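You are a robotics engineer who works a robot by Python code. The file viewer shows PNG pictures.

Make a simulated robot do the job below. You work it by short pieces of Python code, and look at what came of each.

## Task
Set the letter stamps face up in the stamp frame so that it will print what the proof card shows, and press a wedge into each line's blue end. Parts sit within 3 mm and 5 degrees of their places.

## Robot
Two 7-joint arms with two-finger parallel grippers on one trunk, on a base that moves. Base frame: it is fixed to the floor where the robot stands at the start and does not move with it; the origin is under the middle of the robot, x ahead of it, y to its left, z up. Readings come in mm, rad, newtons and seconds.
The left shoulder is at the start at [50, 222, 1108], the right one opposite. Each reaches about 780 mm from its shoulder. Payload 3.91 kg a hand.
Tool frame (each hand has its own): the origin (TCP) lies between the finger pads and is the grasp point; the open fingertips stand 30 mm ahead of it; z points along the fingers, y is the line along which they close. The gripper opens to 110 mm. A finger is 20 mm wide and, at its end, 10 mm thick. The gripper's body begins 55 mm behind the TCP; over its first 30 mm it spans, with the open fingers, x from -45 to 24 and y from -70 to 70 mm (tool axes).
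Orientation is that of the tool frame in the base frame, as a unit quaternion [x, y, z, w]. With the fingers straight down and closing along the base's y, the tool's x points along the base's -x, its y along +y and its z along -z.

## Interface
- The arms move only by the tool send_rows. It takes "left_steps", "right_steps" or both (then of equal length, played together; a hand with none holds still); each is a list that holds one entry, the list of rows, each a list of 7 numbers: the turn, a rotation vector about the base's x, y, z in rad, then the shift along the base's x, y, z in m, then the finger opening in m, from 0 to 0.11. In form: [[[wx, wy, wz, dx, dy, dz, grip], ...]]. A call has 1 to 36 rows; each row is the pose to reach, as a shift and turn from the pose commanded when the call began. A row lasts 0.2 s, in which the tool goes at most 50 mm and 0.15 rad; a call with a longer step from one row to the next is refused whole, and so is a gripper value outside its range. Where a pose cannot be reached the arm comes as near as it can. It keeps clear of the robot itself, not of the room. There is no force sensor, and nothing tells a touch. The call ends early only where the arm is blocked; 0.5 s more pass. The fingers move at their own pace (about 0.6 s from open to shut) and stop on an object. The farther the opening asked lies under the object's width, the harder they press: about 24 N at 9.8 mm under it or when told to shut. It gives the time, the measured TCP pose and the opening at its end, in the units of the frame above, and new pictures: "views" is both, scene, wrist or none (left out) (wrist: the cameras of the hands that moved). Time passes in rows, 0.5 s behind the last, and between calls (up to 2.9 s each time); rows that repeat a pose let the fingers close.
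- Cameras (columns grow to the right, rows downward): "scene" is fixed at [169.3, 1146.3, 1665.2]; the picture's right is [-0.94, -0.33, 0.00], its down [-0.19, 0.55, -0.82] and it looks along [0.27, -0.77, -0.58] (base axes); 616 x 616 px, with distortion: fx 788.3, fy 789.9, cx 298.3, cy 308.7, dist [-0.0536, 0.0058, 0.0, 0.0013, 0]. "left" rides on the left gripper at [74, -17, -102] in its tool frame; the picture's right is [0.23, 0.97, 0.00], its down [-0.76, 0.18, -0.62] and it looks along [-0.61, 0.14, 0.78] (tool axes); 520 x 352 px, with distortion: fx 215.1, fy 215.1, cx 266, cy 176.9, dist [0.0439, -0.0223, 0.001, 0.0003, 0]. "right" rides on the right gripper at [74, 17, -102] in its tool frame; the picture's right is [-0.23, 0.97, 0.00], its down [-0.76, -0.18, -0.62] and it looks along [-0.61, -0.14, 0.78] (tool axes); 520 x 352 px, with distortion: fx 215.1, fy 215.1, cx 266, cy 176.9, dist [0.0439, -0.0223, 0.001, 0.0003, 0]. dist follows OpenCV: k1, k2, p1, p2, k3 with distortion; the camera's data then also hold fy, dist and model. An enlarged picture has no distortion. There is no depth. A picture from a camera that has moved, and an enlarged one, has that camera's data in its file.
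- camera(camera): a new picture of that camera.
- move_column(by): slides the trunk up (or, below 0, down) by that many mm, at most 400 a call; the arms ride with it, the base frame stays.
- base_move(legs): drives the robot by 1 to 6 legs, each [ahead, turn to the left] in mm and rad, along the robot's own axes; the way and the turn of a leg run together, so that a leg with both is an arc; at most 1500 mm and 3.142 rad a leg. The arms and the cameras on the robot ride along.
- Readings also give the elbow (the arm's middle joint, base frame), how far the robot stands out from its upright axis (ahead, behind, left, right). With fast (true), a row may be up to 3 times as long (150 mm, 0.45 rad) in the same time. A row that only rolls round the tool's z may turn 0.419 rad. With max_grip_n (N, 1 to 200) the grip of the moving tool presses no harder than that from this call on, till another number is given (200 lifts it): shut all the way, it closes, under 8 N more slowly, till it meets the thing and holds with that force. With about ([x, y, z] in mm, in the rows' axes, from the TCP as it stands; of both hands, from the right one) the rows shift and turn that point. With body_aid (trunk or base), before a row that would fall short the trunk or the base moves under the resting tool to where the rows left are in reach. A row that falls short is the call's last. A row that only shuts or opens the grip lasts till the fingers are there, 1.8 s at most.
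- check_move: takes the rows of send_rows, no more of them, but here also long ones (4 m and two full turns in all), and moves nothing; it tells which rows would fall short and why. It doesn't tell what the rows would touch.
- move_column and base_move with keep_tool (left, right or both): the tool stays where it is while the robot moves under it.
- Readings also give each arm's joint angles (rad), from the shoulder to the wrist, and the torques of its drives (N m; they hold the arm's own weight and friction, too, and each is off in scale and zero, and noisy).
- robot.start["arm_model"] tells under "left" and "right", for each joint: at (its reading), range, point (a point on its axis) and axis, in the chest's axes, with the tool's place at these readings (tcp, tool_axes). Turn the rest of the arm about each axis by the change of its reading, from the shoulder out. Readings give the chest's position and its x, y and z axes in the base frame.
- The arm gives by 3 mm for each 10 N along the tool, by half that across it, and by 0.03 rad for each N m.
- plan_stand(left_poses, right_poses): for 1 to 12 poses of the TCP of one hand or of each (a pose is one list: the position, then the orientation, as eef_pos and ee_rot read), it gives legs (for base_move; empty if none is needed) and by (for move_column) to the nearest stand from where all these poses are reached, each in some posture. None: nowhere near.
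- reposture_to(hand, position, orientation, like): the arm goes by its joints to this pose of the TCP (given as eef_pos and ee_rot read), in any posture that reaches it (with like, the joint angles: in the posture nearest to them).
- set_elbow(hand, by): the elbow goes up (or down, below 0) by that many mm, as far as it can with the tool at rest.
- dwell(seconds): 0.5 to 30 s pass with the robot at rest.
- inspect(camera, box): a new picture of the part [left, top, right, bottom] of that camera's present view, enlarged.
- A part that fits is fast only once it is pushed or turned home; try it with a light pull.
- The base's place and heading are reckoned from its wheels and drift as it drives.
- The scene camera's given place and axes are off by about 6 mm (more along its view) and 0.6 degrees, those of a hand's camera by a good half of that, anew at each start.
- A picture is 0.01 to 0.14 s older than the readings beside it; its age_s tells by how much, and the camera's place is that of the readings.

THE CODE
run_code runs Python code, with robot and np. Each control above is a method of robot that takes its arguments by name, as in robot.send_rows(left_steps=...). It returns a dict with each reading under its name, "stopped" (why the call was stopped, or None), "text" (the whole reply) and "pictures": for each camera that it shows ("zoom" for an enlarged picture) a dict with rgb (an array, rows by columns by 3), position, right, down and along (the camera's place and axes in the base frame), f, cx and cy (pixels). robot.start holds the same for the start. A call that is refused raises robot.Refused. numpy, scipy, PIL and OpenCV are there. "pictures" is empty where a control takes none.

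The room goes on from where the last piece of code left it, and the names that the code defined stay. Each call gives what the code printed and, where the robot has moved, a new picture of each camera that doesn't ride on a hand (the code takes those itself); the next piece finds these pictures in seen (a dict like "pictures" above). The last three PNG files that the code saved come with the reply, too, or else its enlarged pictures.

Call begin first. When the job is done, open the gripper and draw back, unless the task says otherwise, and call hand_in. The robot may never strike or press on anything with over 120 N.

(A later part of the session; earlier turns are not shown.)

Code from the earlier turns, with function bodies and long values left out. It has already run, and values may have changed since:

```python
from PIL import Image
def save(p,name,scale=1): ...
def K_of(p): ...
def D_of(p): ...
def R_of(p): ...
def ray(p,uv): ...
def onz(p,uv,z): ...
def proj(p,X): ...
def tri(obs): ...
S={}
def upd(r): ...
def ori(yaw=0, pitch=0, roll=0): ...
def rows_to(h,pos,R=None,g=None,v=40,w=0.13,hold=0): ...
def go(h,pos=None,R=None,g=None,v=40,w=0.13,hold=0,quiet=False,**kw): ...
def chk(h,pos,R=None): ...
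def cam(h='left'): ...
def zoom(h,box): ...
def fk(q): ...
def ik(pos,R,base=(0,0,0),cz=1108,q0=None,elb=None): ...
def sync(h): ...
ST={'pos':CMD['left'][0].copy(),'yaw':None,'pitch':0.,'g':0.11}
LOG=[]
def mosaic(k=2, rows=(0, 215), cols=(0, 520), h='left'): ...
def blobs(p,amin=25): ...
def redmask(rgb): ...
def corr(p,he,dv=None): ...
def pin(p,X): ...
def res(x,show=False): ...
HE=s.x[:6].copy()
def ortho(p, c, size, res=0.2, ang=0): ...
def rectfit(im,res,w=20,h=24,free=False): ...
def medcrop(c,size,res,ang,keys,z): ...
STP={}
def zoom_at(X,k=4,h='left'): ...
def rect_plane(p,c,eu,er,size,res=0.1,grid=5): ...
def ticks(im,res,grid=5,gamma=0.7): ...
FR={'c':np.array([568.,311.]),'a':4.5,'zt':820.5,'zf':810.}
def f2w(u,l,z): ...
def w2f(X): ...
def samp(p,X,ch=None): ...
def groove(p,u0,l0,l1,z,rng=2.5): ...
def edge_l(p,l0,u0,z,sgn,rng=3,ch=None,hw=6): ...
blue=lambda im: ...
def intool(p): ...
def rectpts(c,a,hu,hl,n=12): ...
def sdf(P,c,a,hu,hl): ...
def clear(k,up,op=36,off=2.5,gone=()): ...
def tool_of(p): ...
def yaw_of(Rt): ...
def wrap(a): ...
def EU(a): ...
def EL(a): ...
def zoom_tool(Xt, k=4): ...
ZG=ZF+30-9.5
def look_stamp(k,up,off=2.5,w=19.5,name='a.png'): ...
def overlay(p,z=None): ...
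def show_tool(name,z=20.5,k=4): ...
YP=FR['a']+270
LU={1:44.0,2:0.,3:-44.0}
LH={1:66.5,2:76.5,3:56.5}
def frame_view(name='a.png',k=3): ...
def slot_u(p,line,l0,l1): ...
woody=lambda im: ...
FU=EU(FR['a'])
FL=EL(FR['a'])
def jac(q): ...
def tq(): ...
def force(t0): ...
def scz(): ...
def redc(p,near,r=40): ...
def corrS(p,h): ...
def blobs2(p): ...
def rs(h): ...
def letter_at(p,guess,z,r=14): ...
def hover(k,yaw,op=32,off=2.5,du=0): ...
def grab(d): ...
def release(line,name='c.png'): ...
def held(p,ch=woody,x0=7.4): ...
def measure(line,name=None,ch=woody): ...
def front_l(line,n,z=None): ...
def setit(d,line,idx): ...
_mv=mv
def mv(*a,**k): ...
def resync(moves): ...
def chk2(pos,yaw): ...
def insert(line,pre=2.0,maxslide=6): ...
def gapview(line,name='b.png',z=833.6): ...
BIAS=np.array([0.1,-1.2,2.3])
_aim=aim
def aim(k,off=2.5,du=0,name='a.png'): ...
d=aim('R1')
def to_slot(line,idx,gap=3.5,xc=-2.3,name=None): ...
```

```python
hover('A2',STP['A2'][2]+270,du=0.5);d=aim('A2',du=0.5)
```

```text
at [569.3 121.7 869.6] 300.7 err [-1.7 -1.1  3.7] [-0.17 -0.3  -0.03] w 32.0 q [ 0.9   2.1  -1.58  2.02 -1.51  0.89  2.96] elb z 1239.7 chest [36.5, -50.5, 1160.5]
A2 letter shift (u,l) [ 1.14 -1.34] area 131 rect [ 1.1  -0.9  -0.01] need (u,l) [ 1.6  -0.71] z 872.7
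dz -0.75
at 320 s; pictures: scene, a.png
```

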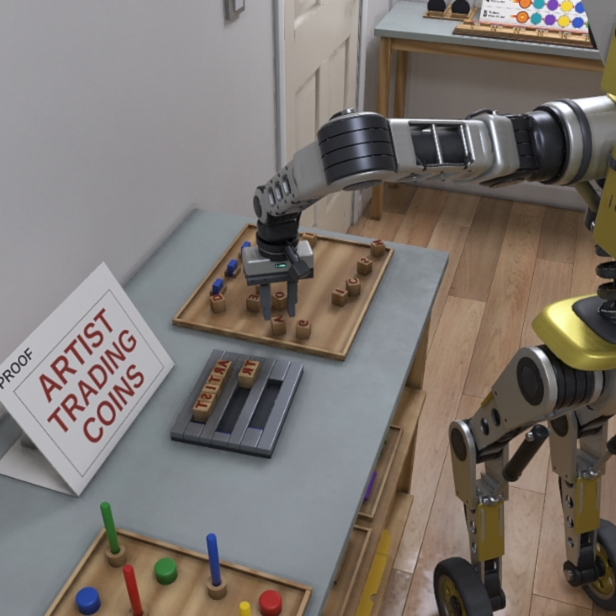

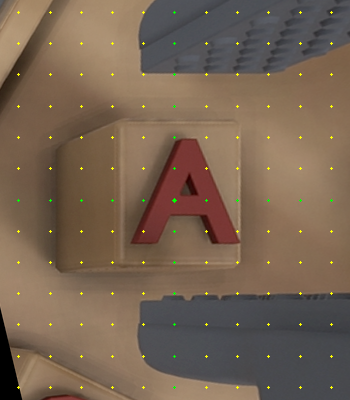

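```python
t_=chk2(ST['pos']+d+[0,0,-20],ST['yaw']);print(t_)
if t_.startswith('every'):
    setit(d,2,2)
    hover('D',STP['D'][2]+270);d=aim('D')
```

```text
every row is in reach
F [-0.05 -0.26  0.33] width 23.1 23.1 held [ 46.2   11.72 -13.88   0.  ]
slot u -0.48 w 25.28 | held zb 47.2 y 12.16 -11.80 skew 0.1 | tcp l -19.66 z 873.9 | need du 0.24 dyaw -0.12
pre [0.97 1.81] dl -0.95
slot u 0.42 w 25.40 | held zb 47.2 y 12.16 -11.84 skew 0.1 | tcp l -20.26 z 872.5 | need du 0.51 dyaw -0.06
slot u -0.40 w 25.20 | held zb 47.3 y 12.16 -11.80 skew 0.1 | tcp l -20.75 z 871.2 | need du 0.11 dyaw -0.12
866:1.7 863.5:1.5 860.5:2.0 856.5:1.3 855.5:0.9 854.5:-4.2 853.5:1.2 852.5:1.5 851.5:3.5 | slide 1.4 2.0 1.7 2.1 2.0 2.7  | tcp [  0.57 -26.11] 854.0 cmd [  1.39 -26.62]
front edge off by -0.6
at [699.59  90.07 869.6 ] 134.6 err [-1.39 -1.57  4.8 ] [0.19 0.17 0.07] w 32.0 q [ 1.19  1.73 -1.61  1.44 -1.45  1.16 -0.15] elb z 1175.1 chest [36.0, -50.5, 1165.8]
D letter shift (u,l) [1.62 1.14] area 152 rect [ 2.8  1.  -0. ] need (u,l) [-1.65  1.69] z 871.4
dz -0.7
at 346 s; pictures: scene, c.png, a.png
```

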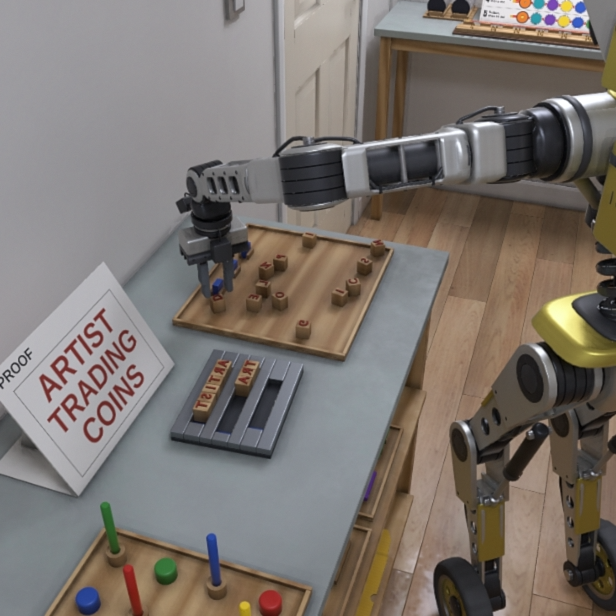

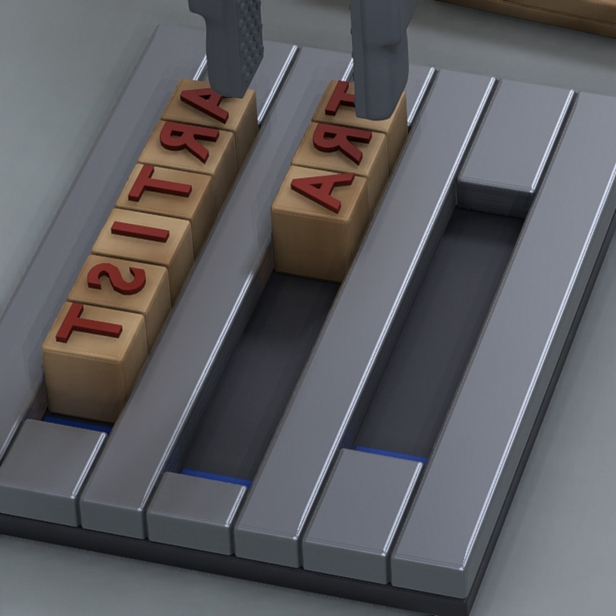

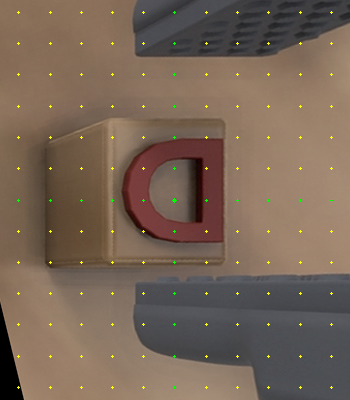

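```python
def insert(line,pre=2.5,maxslide=7):
    t0=tq();z0=ST['pos'][2];o=''
    for zz in(866,863.5,860.5,855.5):
        mv(np.r_[ST['pos'][:2],zz-BIAS[2]],v=3,quiet=True);F=force(t0);o+=f'{zz}:{F[2]:.1f} '
        if F[2]>6.5: mv(np.r_[ST['pos'][:2],z0]);raise RuntimeError(f'blocked at {zz} {F}')
    while ST['pos'][2]+BIAS[2]>851:
        mv(dz=-1,quiet=True);F=force(t0);o+=f'{ST["pos"][2]+BIAS[2]:.1f}:{F[2]:.1f} '
        if F[2]>5: break
    mv(dz=max(0,F[2]-1)*0.3*0.7,d=-pre*FL,quiet=True);o+='| slide '
    for i in range(maxslide):
        mv(d=-FL,quiet=True);F=force(t0);o+=f'{F[1]:.1f} '
        if F[1]>4.5: break
    print(o,'| tcp',w2f(S['left_eef_pos']),S['left_eef_pos'][2],'cmd',w2f(ST['pos']))
setit(d,2,3)
hover('I3',STP['I3'][2]+90);d=aim('I3')
```

```text
F [ 0.51  0.06 -1.6 ] width 23.0 23.0 held [ 42.18  11.52 -11.2    0.69]
slot u 0.02 w 25.48 | held zb 42.9 y 11.32 -12.08 skew 0.5 | tcp l -0.03 z 874.7 | need du 0.54 dyaw -0.38
pre [0.97 1.1 ] dl -0.33
slot u 0.04 w 25.28 | held zb 42.9 y 11.32 -12.04 skew 0.4 | tcp l 0.03 z 870.5 | need du -0.59 dyaw -0.23
slot u -0.30 w 25.32 | held zb 42.9 y 11.32 -12.08 skew 0.5 | tcp l -1.93 z 871.2 | need du 0.32 dyaw -0.36
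slot u -0.26 w 25.32 | held zb 42.9 y 11.28 -12.08 skew 0.5 | tcp l -1.82 z 871.1 | need du 0.41 dyaw -0.36
slot u -0.10 w 25.32 | held zb 42.9 y 11.32 -12.04 skew 0.4 | tcp l -0.88 z 871.9 | need du -0.40 dyaw -0.28
slot u 0.02 w 25.32 | held zb 42.9 y 11.32 -12.08 skew 0.5 | tcp l -0.85 z 871.8 | need du -0.17 dyaw -0.35
866:2.4 863.5:2.2 860.5:2.3 855.5:4.6 854.5:3.3 853.5:0.2 852.5:4.8 851.5:3.6 850.5:7.3 | slide 2.2 3.4 4.5 5.7  | tcp [ 0.7  -3.85] 854.0 cmd [ 1.12 -5.32]
front edge off by -0.7
at [492.19   0.86 869.6 ] 76.6 err [-0.19 -0.56  3.6 ] [ 0.23 -0.11 -0.05] w 31.9 q [ 1.02  1.86 -1.56  2.33 -1.83  1.1  -0.32] elb z 1200.6 chest [36.9, -50.1, 1165.1]
I3 letter shift (u,l) [-0.91  0.02] area 72 rect [-0.7 -0.1  0. ] need (u,l) [-0.52 -0.86] z 874.2
dz -1.26
at 378 s; pictures: scene, c.png, a.png
```

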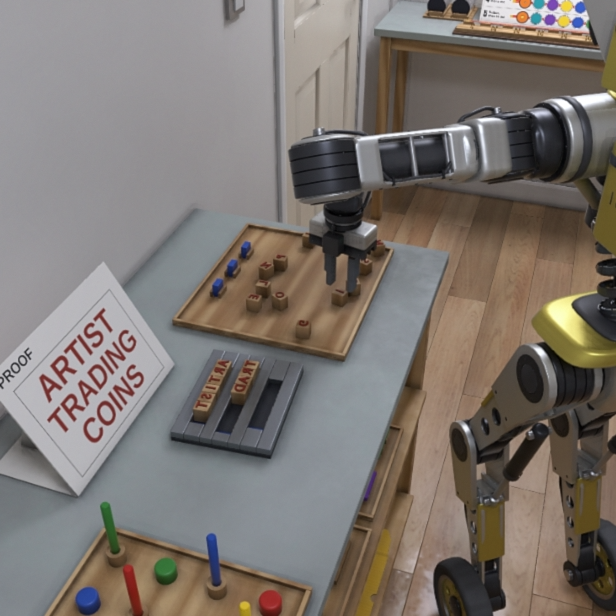

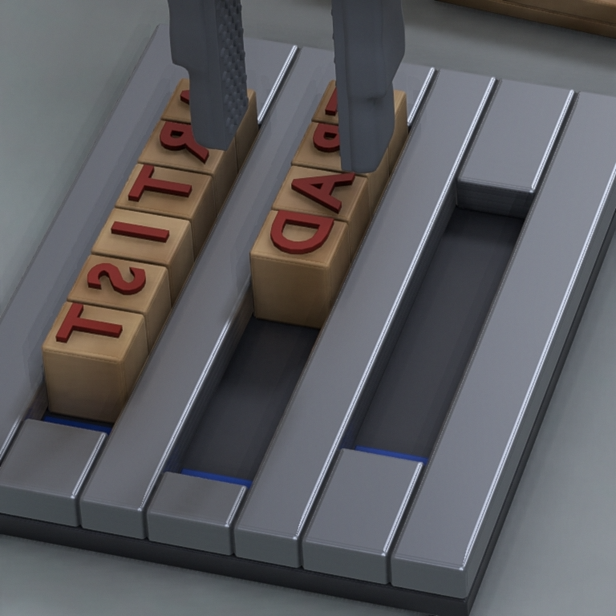

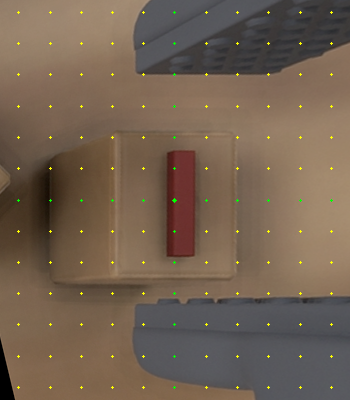

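```python
def to_slot(line,idx,gap=3.5,xc=-2.3,name=None):
    l=-LH[line]+10+20*idx+gap-xc
    if ST['pos'][0]>650: mv([620,150,905],(ST['yaw']+YP)/2,quiet=True)
    mv(f2w(LU[line],l,905)-BIAS,YP,quiet=True)
    mv(f2w(LU[line],l,888)-BIAS,v=15,quiet=True)
    p=zoom_tool([8,0,48],4);zb=held(p)[0];l+=np.clip((46.5-zb)*0.45,0,2.5)
    a=(w2f(S['left_eef_pos'])+w2f(tool_of(p)[0]))/2;e=np.array([LU[line],l])-a
    mv(d=0.7*(e[0]*FU+e[1]*FL),quiet=True)
    mv(dz=-15,v=6,quiet=True)
    lr=w2f(S['left_eef_pos'])[1];m=measure(line)
    dl=l-(lr+m['l'])/2;print('pre',e,'dl',round(dl,2))
    dy=float(np.clip(m['dy'],-2,2)) if abs(m['dy'])>0.4 else 0
    mv(d=0.8*m['du']*FU+0.6*dl*FL+[0,0,-3],yaw=ST['yaw']+dy,v=4,quiet=True);m=measure(line,name)
    for i in range(4):
        if abs(m['du'])<0.35: break
        mv(d=0.6*m['du']*FU,quiet=True);m=measure(line,name)
    return m
setit(d,2,4)
hover('N2',STP['N2'][2]+90);d=aim('N2')
```

```text
F [-1.43 -2.09 -2.91] width 23.1 23.1 held [ 43.4   11.36 -11.36   0.76]
slot u 0.08 w 25.44 | held zb 43.9 y 11.64 -11.92 skew 0.5 | tcp l 19.01 z 874.8 | need du -0.03 dyaw -0.73
pre [1.91 1.75] dl 1.03
slot u 0.34 w 25.32 | held zb 44.0 y 11.60 -11.92 skew 0.6 | tcp l 19.84 z 871.2 | need du 0.03 dyaw 0.26
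at [566.07 334.57 867.7 ] 273.7 err [-0.57 -1.07  3.1 ] [-0.16 -0.01  0.  ] w 23.1 q [ 1.25  2.33 -1.97  1.54 -1.28  0.96  1.66] elb z 1222.3 chest [34.9, -50.2, 1166.7]
Traceback (most recent call last):
  File "code59", line 18, in <module>
    setit(d,2,4)
    ~~~~~^^^^^^^
  File "code46", line 16, in setit
    grab(d);m=to_slot(line,idx,gap=3.5,name=None);insert(line);release(line)
                                                  ~~~~~~^^^^^^
  File "code58", line 5, in insert
    if F[2]>6.5: mv(np.r_[ST['pos'][:2],z0]);raise RuntimeError(f'blocked at {zz} {F}')
                                             ^^^^^^^^^^^^^^^^^^^^^^^^^^^^^^^^^^^^^^^^^^
RuntimeError: blocked at 863.5 [-2.86 -0.47  6.57]
at 394 s; pictures: scene, 714_zoom.png, 717_zoom.png, 719_zoom.png
```

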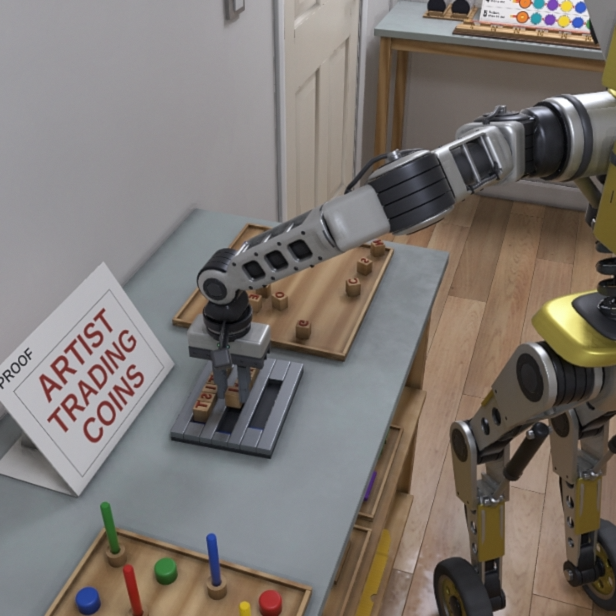

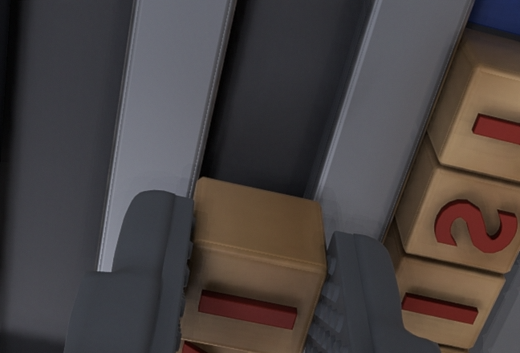

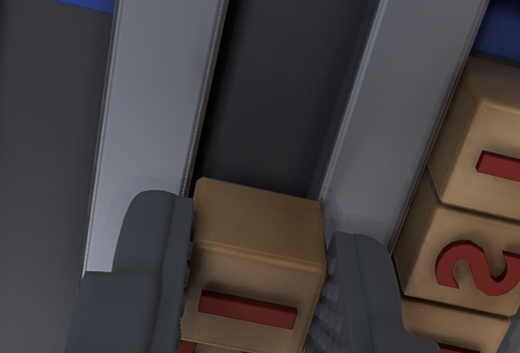

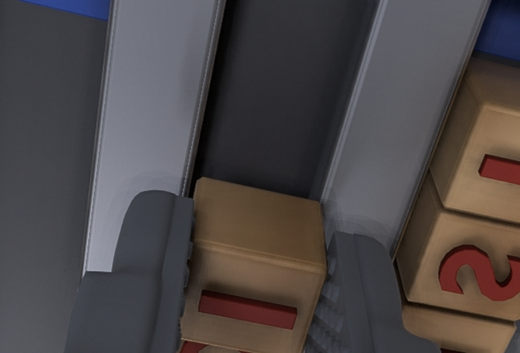

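```python
m=measure(2);t0=tq()
mv(d=0.6*m['du']*FU+[0,0,-2],quiet=True);m=measure(2);print(force(t0))
mv(d=0.6*m['du']*FU+[0,0,-1.5],quiet=True);m=measure(2,'a.png');print(force(t0),ST['pos'][2]+BIAS[2])
save(zoom_at(f2w(0,20,825),6,'scene'),'b.png')
```

```text
slot u 0.34 w 25.32 | held zb 43.9 y 11.64 -11.92 skew 0.5 | tcp l 20.45 z 871.0 | need du 0.10 dyaw 0.30
slot u 0.16 w 25.36 | held zb 43.9 y 11.60 -11.92 skew 0.5 | tcp l 20.32 z 869.6 | need du 0.07 dyaw 0.24
[-1.22 -0.1   3.62]
slot u 1.26 w 25.48 | held zb 43.9 y 11.56 -11.92 skew 0.5 | tcp l 19.86 z 868.4 | need du 0.09 dyaw 0.34
[-1.62 -0.43  4.1 ] 866.5
at 395 s; pictures: scene, a.png, b.png
```

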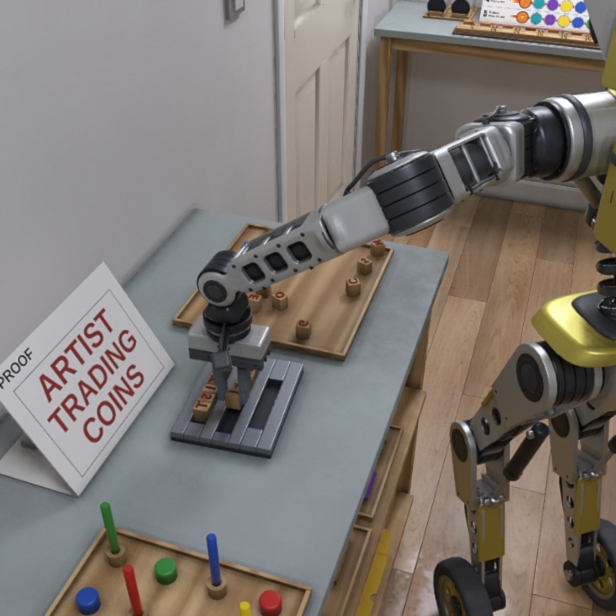

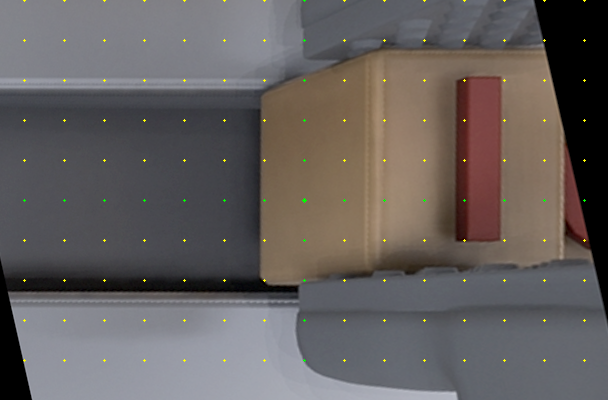

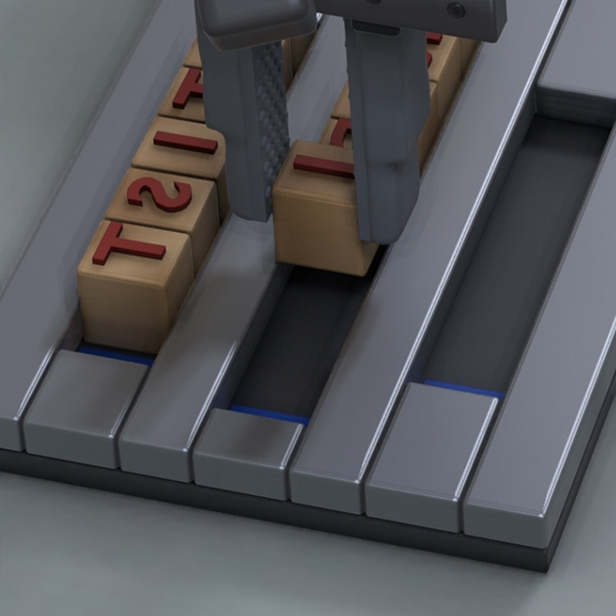

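```python
def insert(line,pre=2.5,maxslide=7):
    z0=ST['pos'][2];o=''
    if z0+BIAS[2]>867: mv(np.r_[ST['pos'][:2],867-BIAS[2]],v=3,quiet=True)
    t0=tq()
    for zz in(864.5,862,859.5,855.5):
        mv(np.r_[ST['pos'][:2],zz-BIAS[2]],v=3,quiet=True);F=force(t0);o+=f'{zz}:{F[2]:.1f} '
        if F[2]>7: mv(np.r_[ST['pos'][:2],z0]);raise RuntimeError(f'blocked at {zz} {F}')
    while ST['pos'][2]+BIAS[2]>851:
        mv(dz=-1,quiet=True);F=force(t0);o+=f'{ST["pos"][2]+BIAS[2]:.1f}:{F[2]:.1f} '
        if F[2]>4.5: break
    mv(dz=max(0,F[2]-1)*0.3*0.7,d=-pre*FL,quiet=True);o+='| slide '
    for i in range(maxslide):
        mv(d=-FL,quiet=True);F=force(t0);o+=f'{F[1]:.1f} '
        if F[1]>4.5: break
    print(o,'| tcp',w2f(S['left_eef_pos']),S['left_eef_pos'][2],'cmd',w2f(ST['pos']))
insert(2);release(2);print(front_l(2,5))
hover('N2',STP['N2'][2]+90);d=aim('N2')
```

```text
864.5:0.6 862:0.5 859.5:-0.2 855.5:1.3 854.5:0.7 853.5:1.4 852.5:-1.1 851.5:2.9 850.5:5.1 | slide 1.6 2.4 3.1 4.4 5.0  | tcp [ 0.4  15.43] 853.4 cmd [ 1.4  14.85]
-0.9
at [ 469.06 -185.04  869.6 ] 128.6 err [-0.46 -2.86  3.7 ] [-0.05  0.15 -0.06] w 32.1 q [ 1.08  1.16 -1.38  2.07 -1.86  1.43  0.96] elb z 1109.0 chest [35.6, -50.0, 1168.6]
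N2 letter shift (u,l) [0.18 0.3 ] area 175 rect [ 0.7 -0.1  0. ] need (u,l) [-1.21 -1.07] z 873.4
dz -1.01
at 411 s; pictures: scene, c.png, a.png
```

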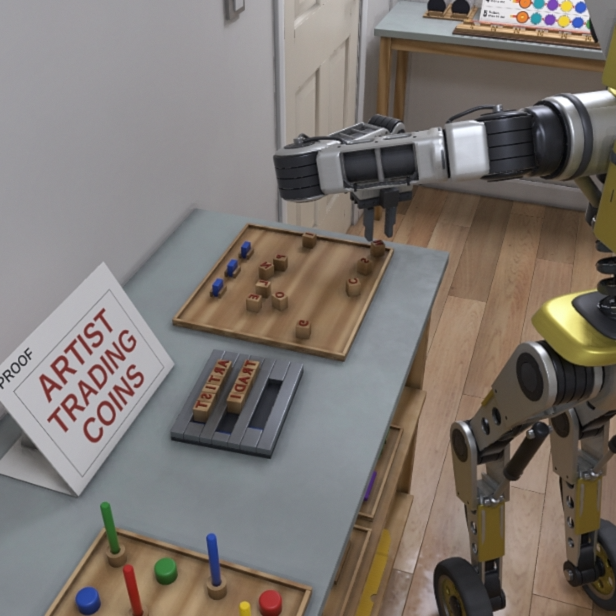

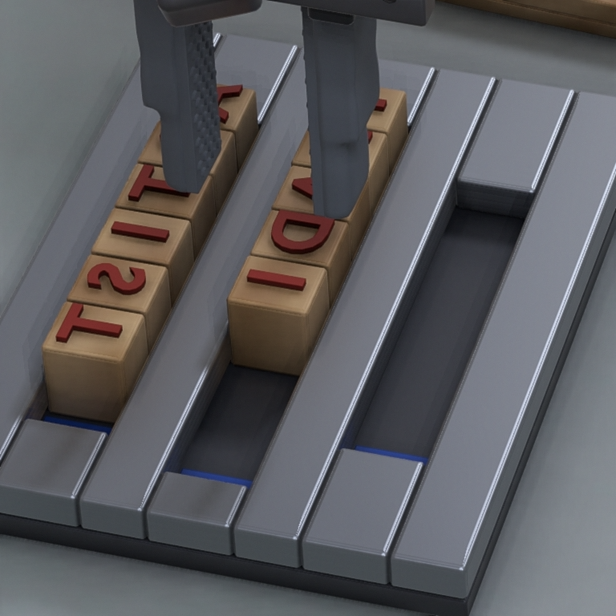

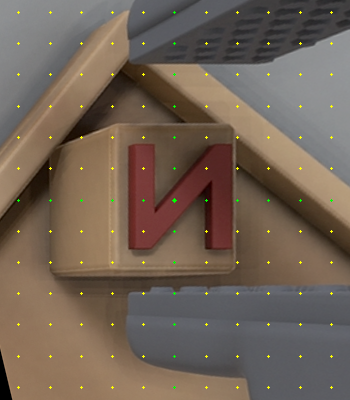

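```python
setit(d,2,5)
hover('G',STP['G'][2]+270);d=aim('G')
```

```text
F [ 0.44 -0.76 -0.76] width 23.2 23.2 held [ 48.3   14.68 -10.84   0.07]
slot u 0.74 w 25.32 | held zb 48.7 y 12.28 -11.68 skew -0.3 | tcp l 38.18 z 874.1 | need du -0.25 dyaw 0.25
pre [ 0.7  -1.21] dl 0.93
slot u 1.24 w 25.36 | held zb 48.7 y 12.28 -11.68 skew -0.1 | tcp l 37.40 z 871.2 | need du 0.43 dyaw 0.10
slot u 1.24 w 25.36 | held zb 48.8 y 12.24 -11.68 skew -0.1 | tcp l 37.40 z 871.2 | need du 0.42 dyaw 0.17
slot u 0.26 w 25.40 | held zb 48.7 y 12.20 -11.68 skew -0.1 | tcp l 38.92 z 871.5 | need du -0.15 dyaw -0.00
864.5:-0.7 862:0.5 859.5:0.6 855.5:-0.0 854.5:-0.4 853.5:4.4 852.5:6.8 | slide 1.8 3.0 3.3 3.8 4.2 6.0  | tcp [ 1.04 34.04] 854.4 cmd [ 0.79 31.72]
front edge off by -0.9
at [525.55 113.09 869.6 ] 95.0 err [-0.25 -0.59  0.7 ] [ 0.25 -0.07  0.14] w 31.8 q [ 1.15  2.16 -1.77  2.18 -1.71  0.99 -0.49] elb z 1224.6 chest [36.4, -49.9, 1164.4]
G letter shift (u,l) [ 0.35 -1.16] area 152 rect [-0.73  2.28 -2.19] need (u,l) [-1.33 -0.7 ] z 871.6
dz 0.67
at 441 s; pictures: scene, c.png, a.png
```

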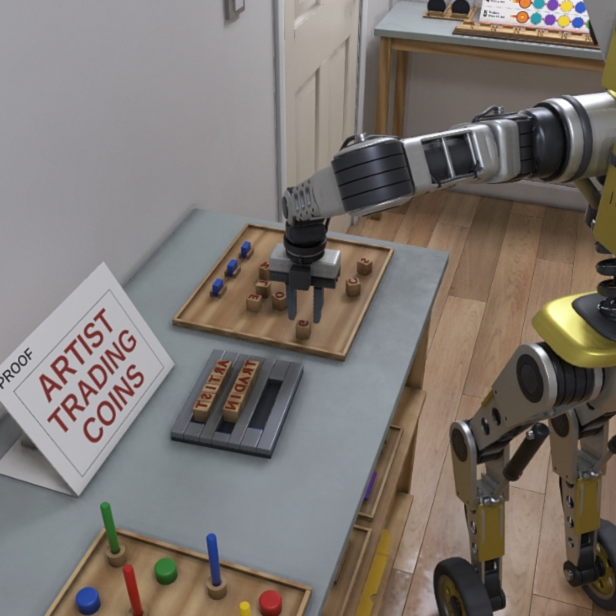

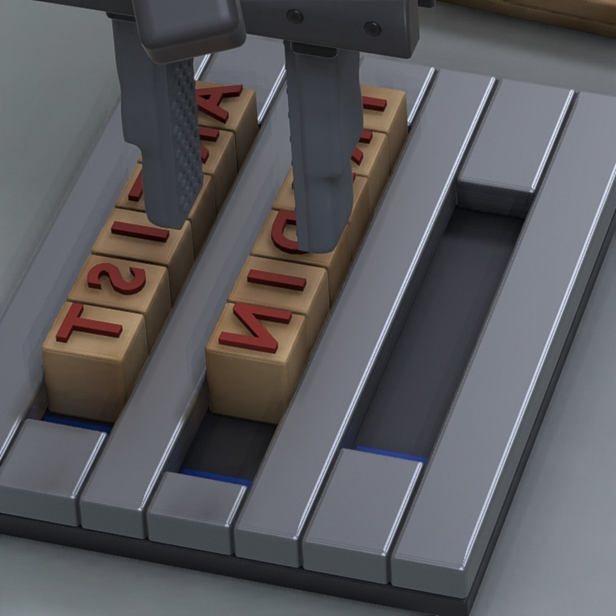

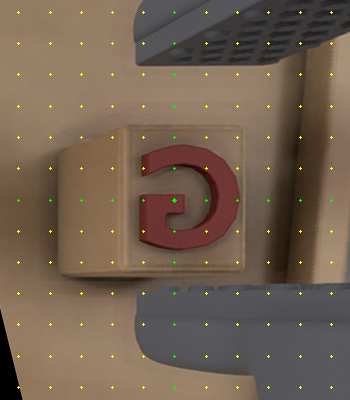

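```python
setit(d,2,6)
hover('C',STP['C'][2]+270);d=aim('C')
```

```text
F [ 1.21 -0.75 -5.18] width 23.0 23.0 held [ 44.96  11.4  -11.32   0.9 ]
slot u 0.28 w 25.44 | held zb 45.1 y 11.56 -11.92 skew 0.9 | tcp l 59.66 z 874.9 | need du 0.65 dyaw -1.03
pre [0.7 1.3] dl 0.08
slot u 0.24 w 25.12 | held zb 45.1 y 11.56 -11.92 skew 0.8 | tcp l 59.23 z 870.2 | need du 0.49 dyaw 0.11
slot u 1.34 w 25.48 | held zb 45.1 y 11.56 -11.96 skew 0.9 | tcp l 60.04 z 872.6 | need du 0.54 dyaw 0.10
slot u 0.68 w 25.36 | held zb 45.1 y 11.56 -11.92 skew 0.8 | tcp l 59.97 z 871.6 | need du -0.31 dyaw 0.08
time_s: 459.8
left_eef_pos: [561.9, 372.1, 855.0]
left_ee_rot: [0.686, 0.728, -0.002, -0.001]
left_width: 23.0
left_joint angles: [1.314, 2.311, -2.056, 1.377, -1.211, 0.965, 1.494]
left_joint torques: [-4.89, 2.38, 5.29, -0.51, -0.24, -0.45, -0.03]
left_elbow: [328.4, 323.1, 1203.0]
right_eef_pos: [34.2, -393.7, 1130.8]
right_ee_rot: [0.459, 0.888, 0.002, 0.0]
right_width: 110.2
right_joint angles: [2.005, 1.021, -1.395, 2.29, -1.023, 1.813, -1.782]
right_joint torques: [9.29, -0.12, 3.65, -2.75, -0.01, -0.1, 0.0]
right_elbow: [-224.4, -487.7, 1240.2]
left joints allow a turn about the tool's
Traceback (most recent call last):
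  File "code63", line 1, in <module>
    setit(d,2,6)
    ~~~~~^^^^^^^
  File "code46", line 16, in setit
    grab(d);m=to_slot(line,idx,gap=3.5,name=None);insert(line);release(line)
                                                  ~~~~~~^^^^^^
  File "code61", line 9, in insert
    mv(dz=-1,quiet=True);F=force(t0);o+=f'{ST["pos"][2]+BIAS[2]:.1f}:{F[2]:.1f} '
    ~~^^^^^^^^^^^^^^^^^^
  File "code49", line 4, in mv
    if np.linalg.norm(e)>k.get('tol',7): print(r['text'][:600]);raise RuntimeError(f'off by {e}')
                                                                ^^^^^^^^^^^^^^^^^^^^^^^^^^^^^^^^^
RuntimeError: off by [-1.45 -1.49  6.8 ]
at 460 s; pictures: scene, 821_zoom.png, 823_zoom.png, 825_zoom.png
```

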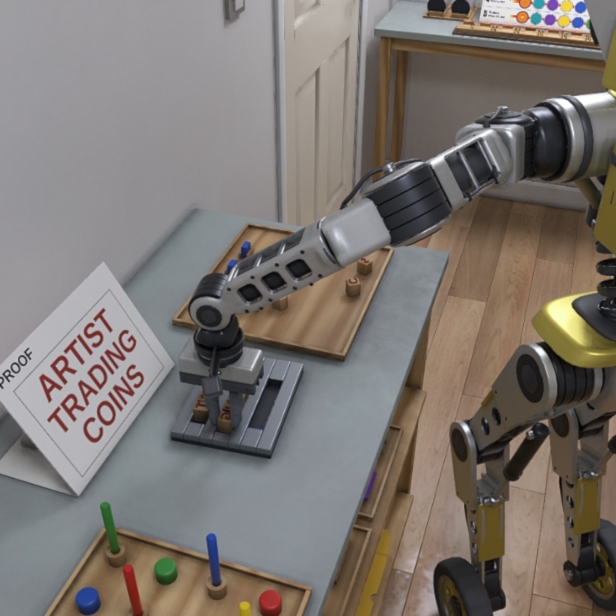

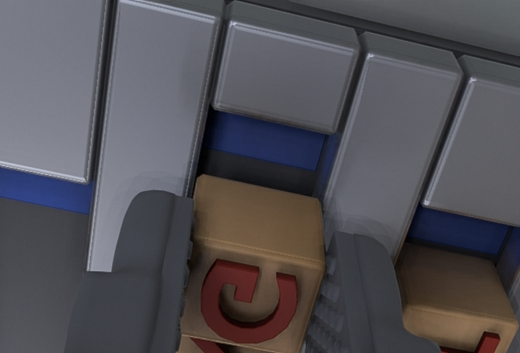

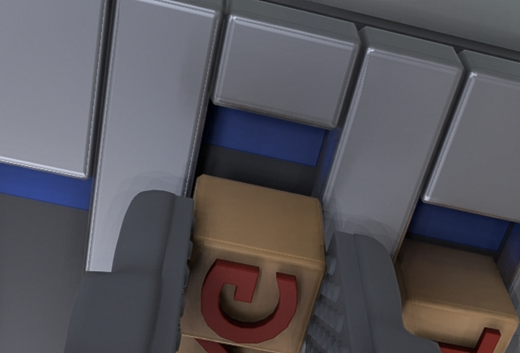

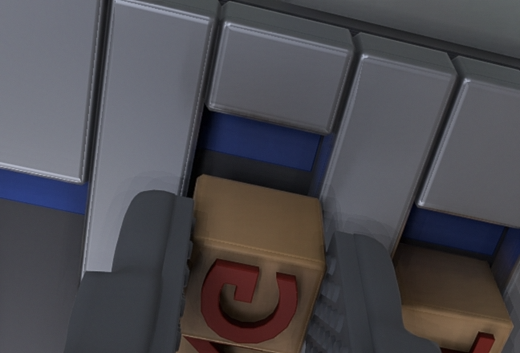

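```python
def mv(*a,**k):
    tol=k.pop('tol',7);r=_mv(*a,**k);e=np.array(r['left_eef_pos'])-ST['pos']-BIAS
    if np.linalg.norm(e)>tol: print(r['text'][:300]);raise RuntimeError(f'off by {e}')
    return r
t0=np.array(LOG[-10][5])
for L in LOG[-11:]:
    F=np.linalg.lstsq(jac(L[4]),-(np.array(L[5])-t0),rcond=None)[0];print(L[0][2]+BIAS[2],L[2]-BIAS,F)
save(zoom_at(f2w(0,55,825),6,'scene'),'b.png');m=measure(2,'a.png')
```

```text
870.0 [0.05 0.51 1.1 ] [ 0.3  -0.74 -1.59]
867.0 [-0.35  0.41  2.5 ] [0. 0. 0.]
864.5 [-0.15  0.71  1.4 ] [-0.45 -0.94 -0.21]
862.0 [-0.65 -0.39  1.7 ] [-0.85 -0.86 -1.65]
859.5 [ 0.15 -1.69  2.2 ] [-0.92 -0.32  0.22]
855.5 [-1.45 -0.39  2.4 ] [-2.4  -1.45  2.25]
854.5 [-1.65 -0.29  1.  ] [-1.08 -0.91  0.56]
853.5 [-1.55 -0.09  1.6 ] [-2.65 -1.45  4.01]
852.5 [-1.65 -0.19  2.6 ] [ 0.02  0.68 -0.06]
851.5 [-1.65 -0.39  3.6 ] [-0.08  1.6   1.75]
850.5 [-1.55 -0.29  4.5 ] [-2.34 -0.32  7.44]
slot u 0.08 w 25.52 | held zb 45.0 y 11.36 -13.20 skew 0.7 | tcp l 58.47 z 856.8 | need du 0.21 dyaw 0.19
at 460 s; pictures: b.png, a.png
```

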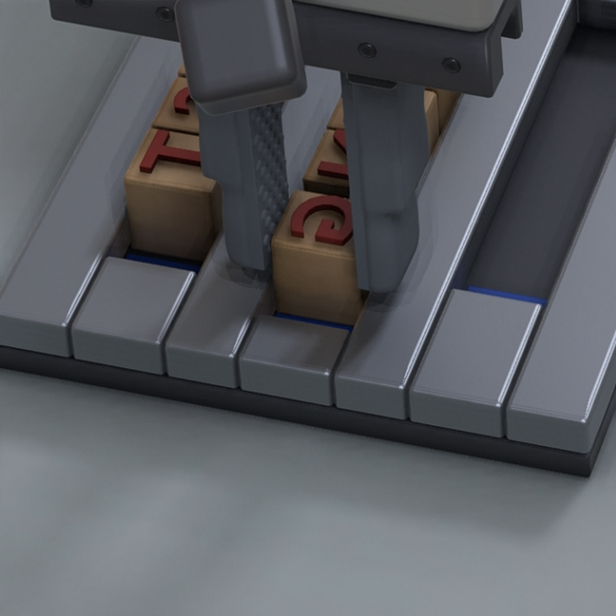

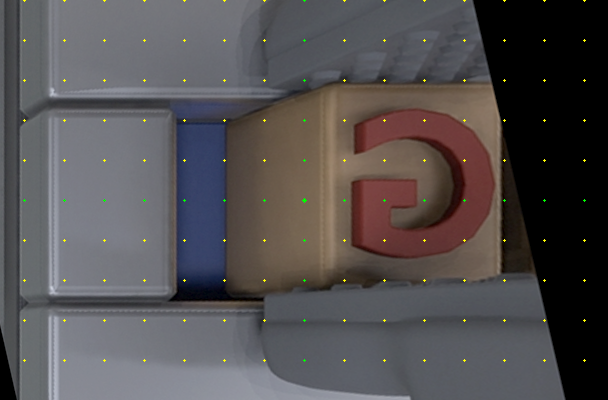

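```python
mv(dz=1.5,d=-2.5*FL,quiet=True);o=''
for i in range(7):
    mv(d=-FL,quiet=True);F=force(t0);o+=f'{F[1]:.1f} '
    if F[1]>4.5: break
print(o,w2f(S['left_eef_pos']));release(2)
p=gapview(2)
hover('C',STP['C'][2]+270);d=aim('C')
```

```text
3.2 5.1  [ 1.14 58.5 ]
cam [ 0.82 86.5 ] 1010.2217779481581
at [479.44 -37.31 869.6 ] 122.5 err [-0.24 -1.69  3.4 ] [-0.06 -0.1   0.23] w 32.0 q [ 0.95  1.72 -1.44  2.33 -1.86  1.16  0.64] elb z 1186.5 chest [35.1, -50.8, 1166.4]
C letter shift (u,l) [-0.36 -0.21] area 118 rect [0.47 0.25 4.71] need (u,l) [-0.35 -0.74] z 874.3
dz -1.23
at 470 s; pictures: scene, c.png, b.png, a.png
```

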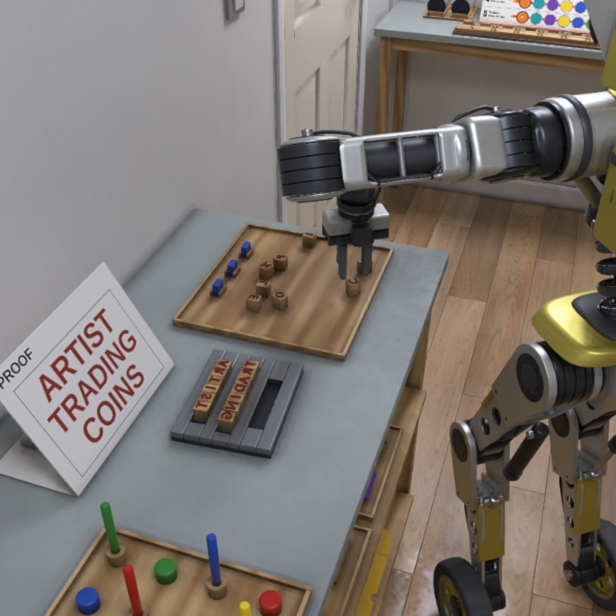

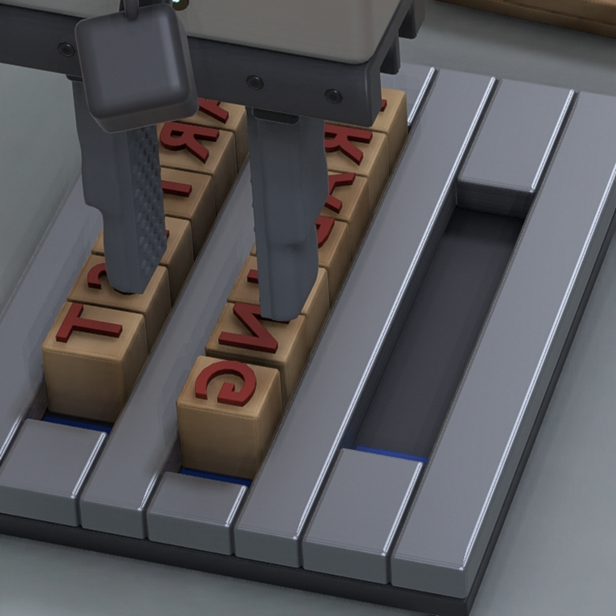

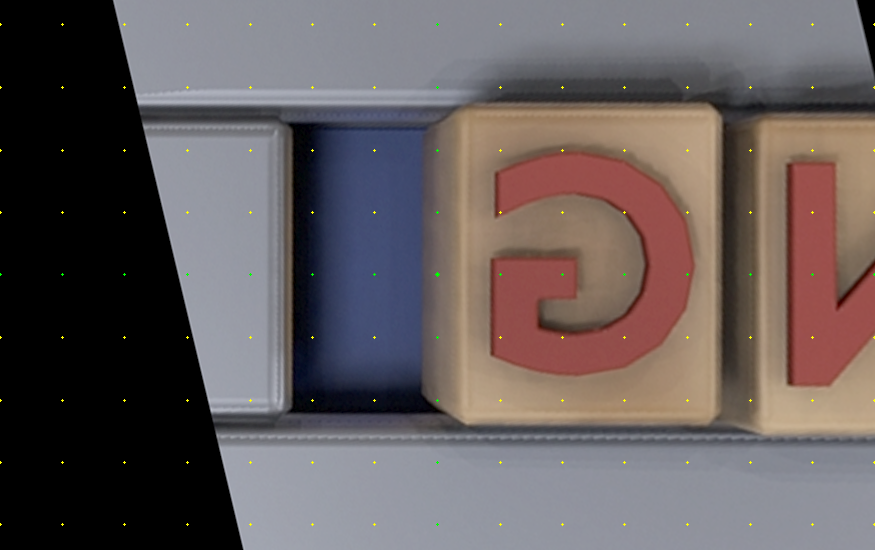

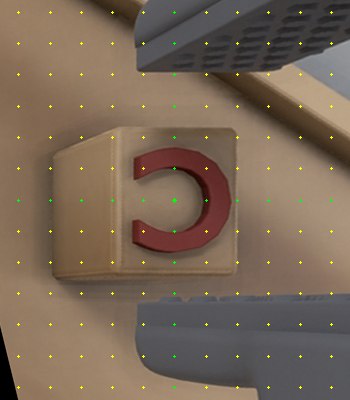

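```python
def slide(t0,lexp,maxslide=9):
    o='| slide '
    for i in range(maxslide):
        mv(d=-FL,quiet=True);F=force(t0);o+=f'{F[1]:.1f} '
        if F[1]>10 or (F[1]>4.5 and w2f(ST['pos']+BIAS)[1]<lexp-2.2): break
    return o
def insert(line,idx,pre=2.5):
    z0=ST['pos'][2];o=''
    if z0+BIAS[2]>867: mv(np.r_[ST['pos'][:2],867-BIAS[2]],v=3,quiet=True)
    t0=tq()
    for zz in(864.5,862,859.5,855.5):
        mv(np.r_[ST['pos'][:2],zz-BIAS[2]],v=3,quiet=True);F=force(t0);o+=f'{zz}:{F[2]:.1f} '
        if F[2]>7: mv(np.r_[ST['pos'][:2],z0]);raise RuntimeError(f'blocked at {zz} {F}')
    while ST['pos'][2]+BIAS[2]>852:
        mv(dz=-1,quiet=True);F=force(t0);o+=f'{ST["pos"][2]+BIAS[2]:.1f}:{F[2]:.1f} '
        if F[2]>4.5: break
    mv(dz=max(0,F[2]-1)*0.3*0.7,d=-pre*FL,quiet=True)
    o+=slide(t0,-LH[line]+12.3+20*idx)
    print(o,'| tcp',w2f(S['left_eef_pos']),S['left_eef_pos'][2],'cmd',w2f(ST['pos']))
def setit(d,line,idx):
    grab(d);m=to_slot(line,idx,gap=3.5,name=None);insert(line,idx);release(line)
    print('front edge off by',front_l(line,idx+1))
print(chk2(f2w(-44,-41,905),YP),chk2(f2w(-44,40,905),YP),chk2(f2w(-44,60,855),YP))
setit(d,3,0)
# back over the G
mv(f2w(0,-76.5+130+2+2.5,905)-BIAS,YP,quiet=True);mv(f2w(0,-76.5+130+2+2.5,874)-BIAS,v=15)
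p=zoom_tool([-2.5,0,40],4);t,Rt=tool_of(p);print(w2f(t),t[2])
Image.fromarray(ticks(ortho(p,np.r_[t[:2],833.0],(64,64),0.1,FR['a']),0.1,5,0.8)).save('a.png')
```

```text
every row is in reach every row is in reach every row is in reach
F [-0.81  0.16  0.57] width 22.8 22.8 held [ 44.74  12.08 -11.08   0.53]
slot u -0.94 w 25.32 | held zb 45.3 y 12.00 -11.84 skew 0.1 | tcp l -40.75 z 875.0 | need du 0.07 dyaw 0.04
pre [0.69 1.21] dl 0.66
slot u 0.30 w 25.32 | held zb 45.3 y 11.96 -11.80 skew 0.1 | tcp l -40.67 z 871.3 | need du 0.56 dyaw 0.05
slot u 0.36 w 25.36 | held zb 45.3 y 11.96 -11.84 skew 0.1 | tcp l -40.58 z 871.2 | need du 0.45 dyaw 0.04
slot u 0.34 w 25.32 | held zb 45.3 y 11.96 -11.84 skew 0.1 | tcp l -40.60 z 871.3 | need du 0.41 dyaw 0.04
slot u 0.62 w 25.40 | held zb 45.3 y 12.00 -11.80 skew 0.1 | tcp l -41.54 z 872.9 | need du -0.54 dyaw 0.04
slot u 0.62 w 25.40 | held zb 45.3 y 12.00 -11.80 skew 0.2 | tcp l -41.49 z 872.8 | need du -0.51 dyaw -0.03
864.5:0.6 862:-0.2 859.5:-3.4 855.5:-1.8 854.5:0.0 853.5:-2.8 852.5:-1.2 851.5:-3.5 | slide 3.3 2.4 3.3 4.8 7.0  | tcp [-43.68 -44.43] 852.9 cmd [-42.93 -45.75]
front edge off by -0.1
at [561.9  371.21 871.7 ] 274.4 err [-0.   -2.51  3.9 ] [ 0.01 -0.16  0.01] w 32.1 q [ 1.3   2.36 -1.98  1.43 -1.25  1.01  1.54] elb z 1212.0 chest [35.4, -49.6, 1166.2]
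[-0.29 56.69] 874.8586792432136
at 496 s; pictures: scene, c.png, a.png
```

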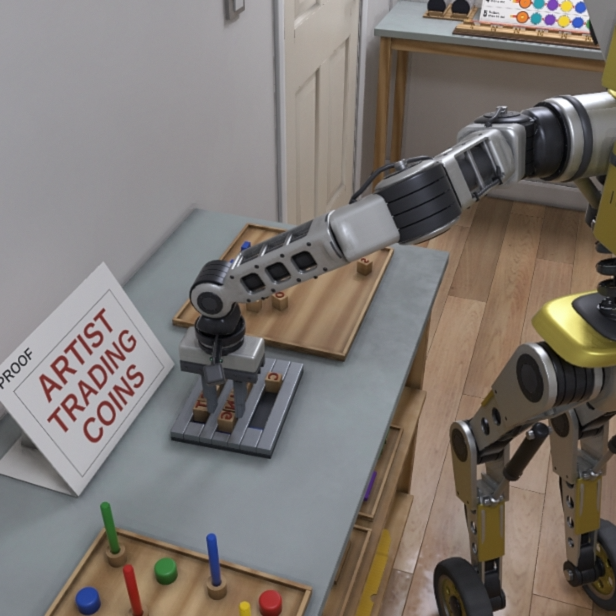

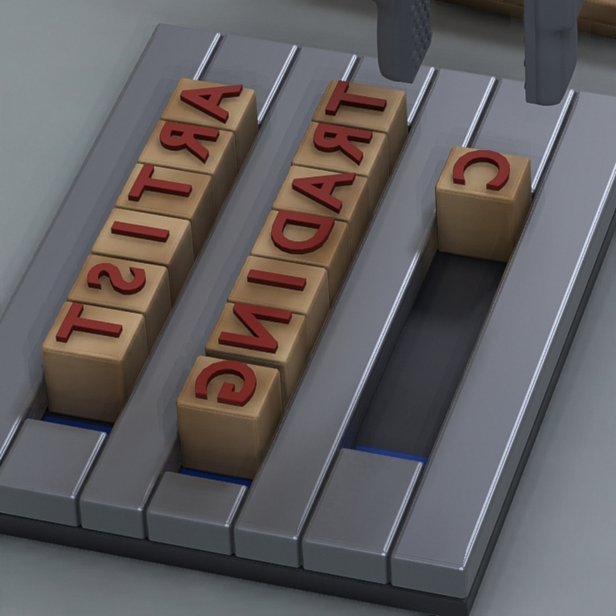

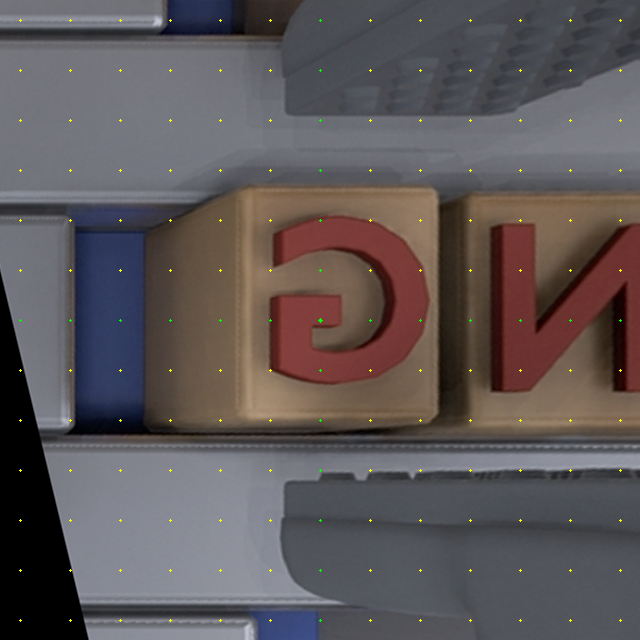

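```python
mv(d=1.3*FU+0.8*FL,quiet=True);mv(dz=-8,v=5,quiet=True);t0=tq()
mv(dz=-5,v=3,quiet=True);print(force(t0));mv(dz=-7,v=3,quiet=True);print(force(t0),S['left_eef_pos'])
mv(g=0.012,hold=2,quiet=True);print(force(t0),S['left_width'])
mv(dz=0.5,d=-1.5*FL,quiet=True)
print(slide(t0,-76.5+12.3+120+0.3),w2f(S['left_eef_pos']),w2f(ST['pos']+BIAS))
release(2);p=gapview(2)
print(clear('O',STP['O'][2],32),clear('O',STP['O'][2]+180,32))
hover('O',STP['O'][2]-90);d=aim('O')
```

```text
[ 0.01  0.03 -1.88]
[-1.06 -0.49  2.58] [561.3, 371.7, 854.5]
[-1.09 -0.33  0.46] 23.1
| slide 0.2 1.3 2.3 2.8 4.5  [ 0.67 55.03] [ 1.3 52.3]
cam [-1.36 84.27] 1010.8173607534133
[(7.4, 'L'), (16.0, 'E')] [(7.4, 'L'), (11.0, 'E')]
at [591.96  46.3  869.6 ] 62.2 err [ 0.44 -3.    3.1 ] [ 0.41 -0.02  0.3 ] w 32.0 q [ 1.14  1.87 -1.61  1.95 -1.63  1.11 -1.  ] elb z 1191.2 chest [35.3, -49.7, 1166.4]
O letter shift (u,l) [-0.47 -0.34] area 152 rect [-0.3  -0.36 -0.37] need (u,l) [ 1.11 -1.29] z 873.2
dz -0.73
at 514 s; pictures: scene, c.png, b.png, a.png
```

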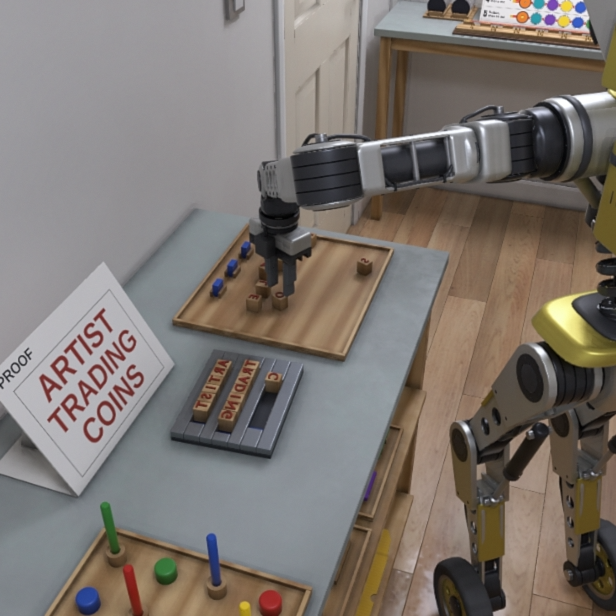

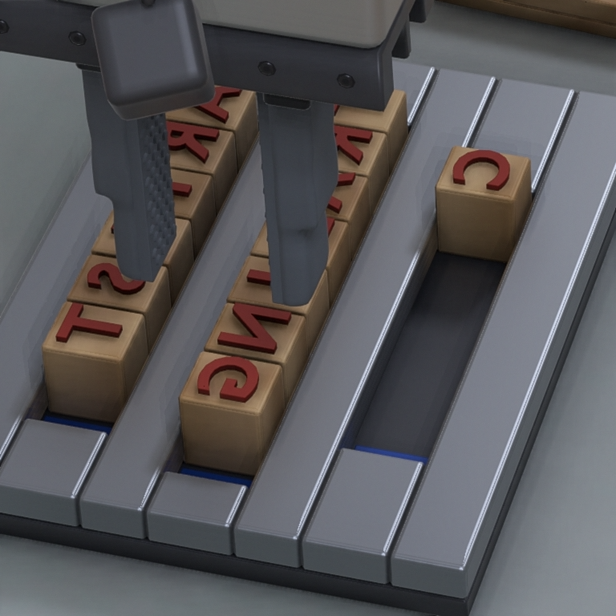

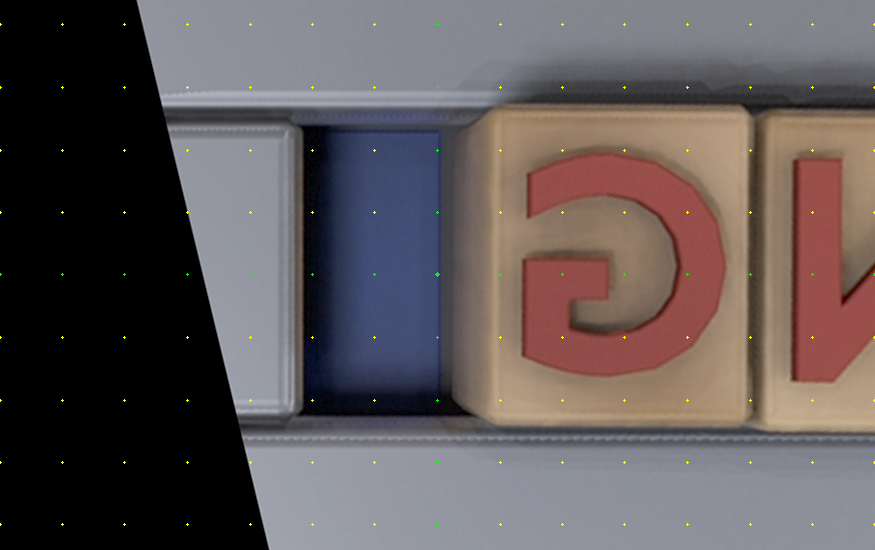

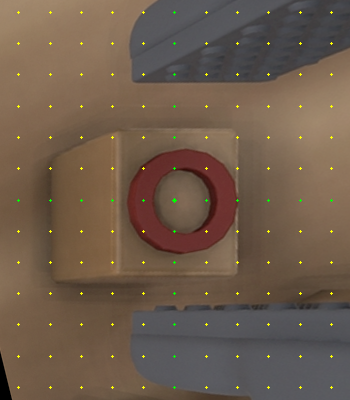

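```python
BIAS=np.array([-0.1,-1.6,2.8])
setit(d,3,1)
hover('I1',STP['I1'][2]+90);d=aim('I1')
```

```text
F [-0.59 -0.43  0.45] width 23.0 23.0 held [ 43.76  11.68 -11.16  -0.3 ]
slot u 0.12 w 25.36 | held zb 44.2 y 11.84 -11.64 skew -0.2 | tcp l -19.52 z 874.3 | need du -0.25 dyaw 0.32
pre [0.42 1.93] dl -0.41
slot u 0.66 w 25.40 | held zb 44.2 y 11.84 -11.64 skew -0.3 | tcp l -19.78 z 871.4 | need du -0.24 dyaw 0.44
864.5:-2.1 862:2.7 859.5:1.1 855.5:-0.3 854.5:1.6 853.5:4.4 852.5:1.8 851.5:5.8 | slide 1.7 2.0 2.3 3.0 4.4 5.7  | tcp [-42.77 -25.04] 854.5 cmd [-43.68 -26.51]
front edge off by -0.3
at [ 608.19 -173.52  869.1 ] 82.4 err [-0.69 -0.78  2.  ] [ 0.08 -0.09  0.01] w 32.0 q [ 1.09  1.2  -1.3   1.62 -1.75  1.4  -0.33] elb z 1111.1 chest [36.1, -51.0, 1167.6]
I1 letter shift (u,l) [ 0.24 -1.3 ] area 71 rect [ 0.4 -1.2 -0. ] need (u,l) [-0.49 -0.41] z 872.5
dz 0.08
at 547 s; pictures: scene, c.png, a.png
```

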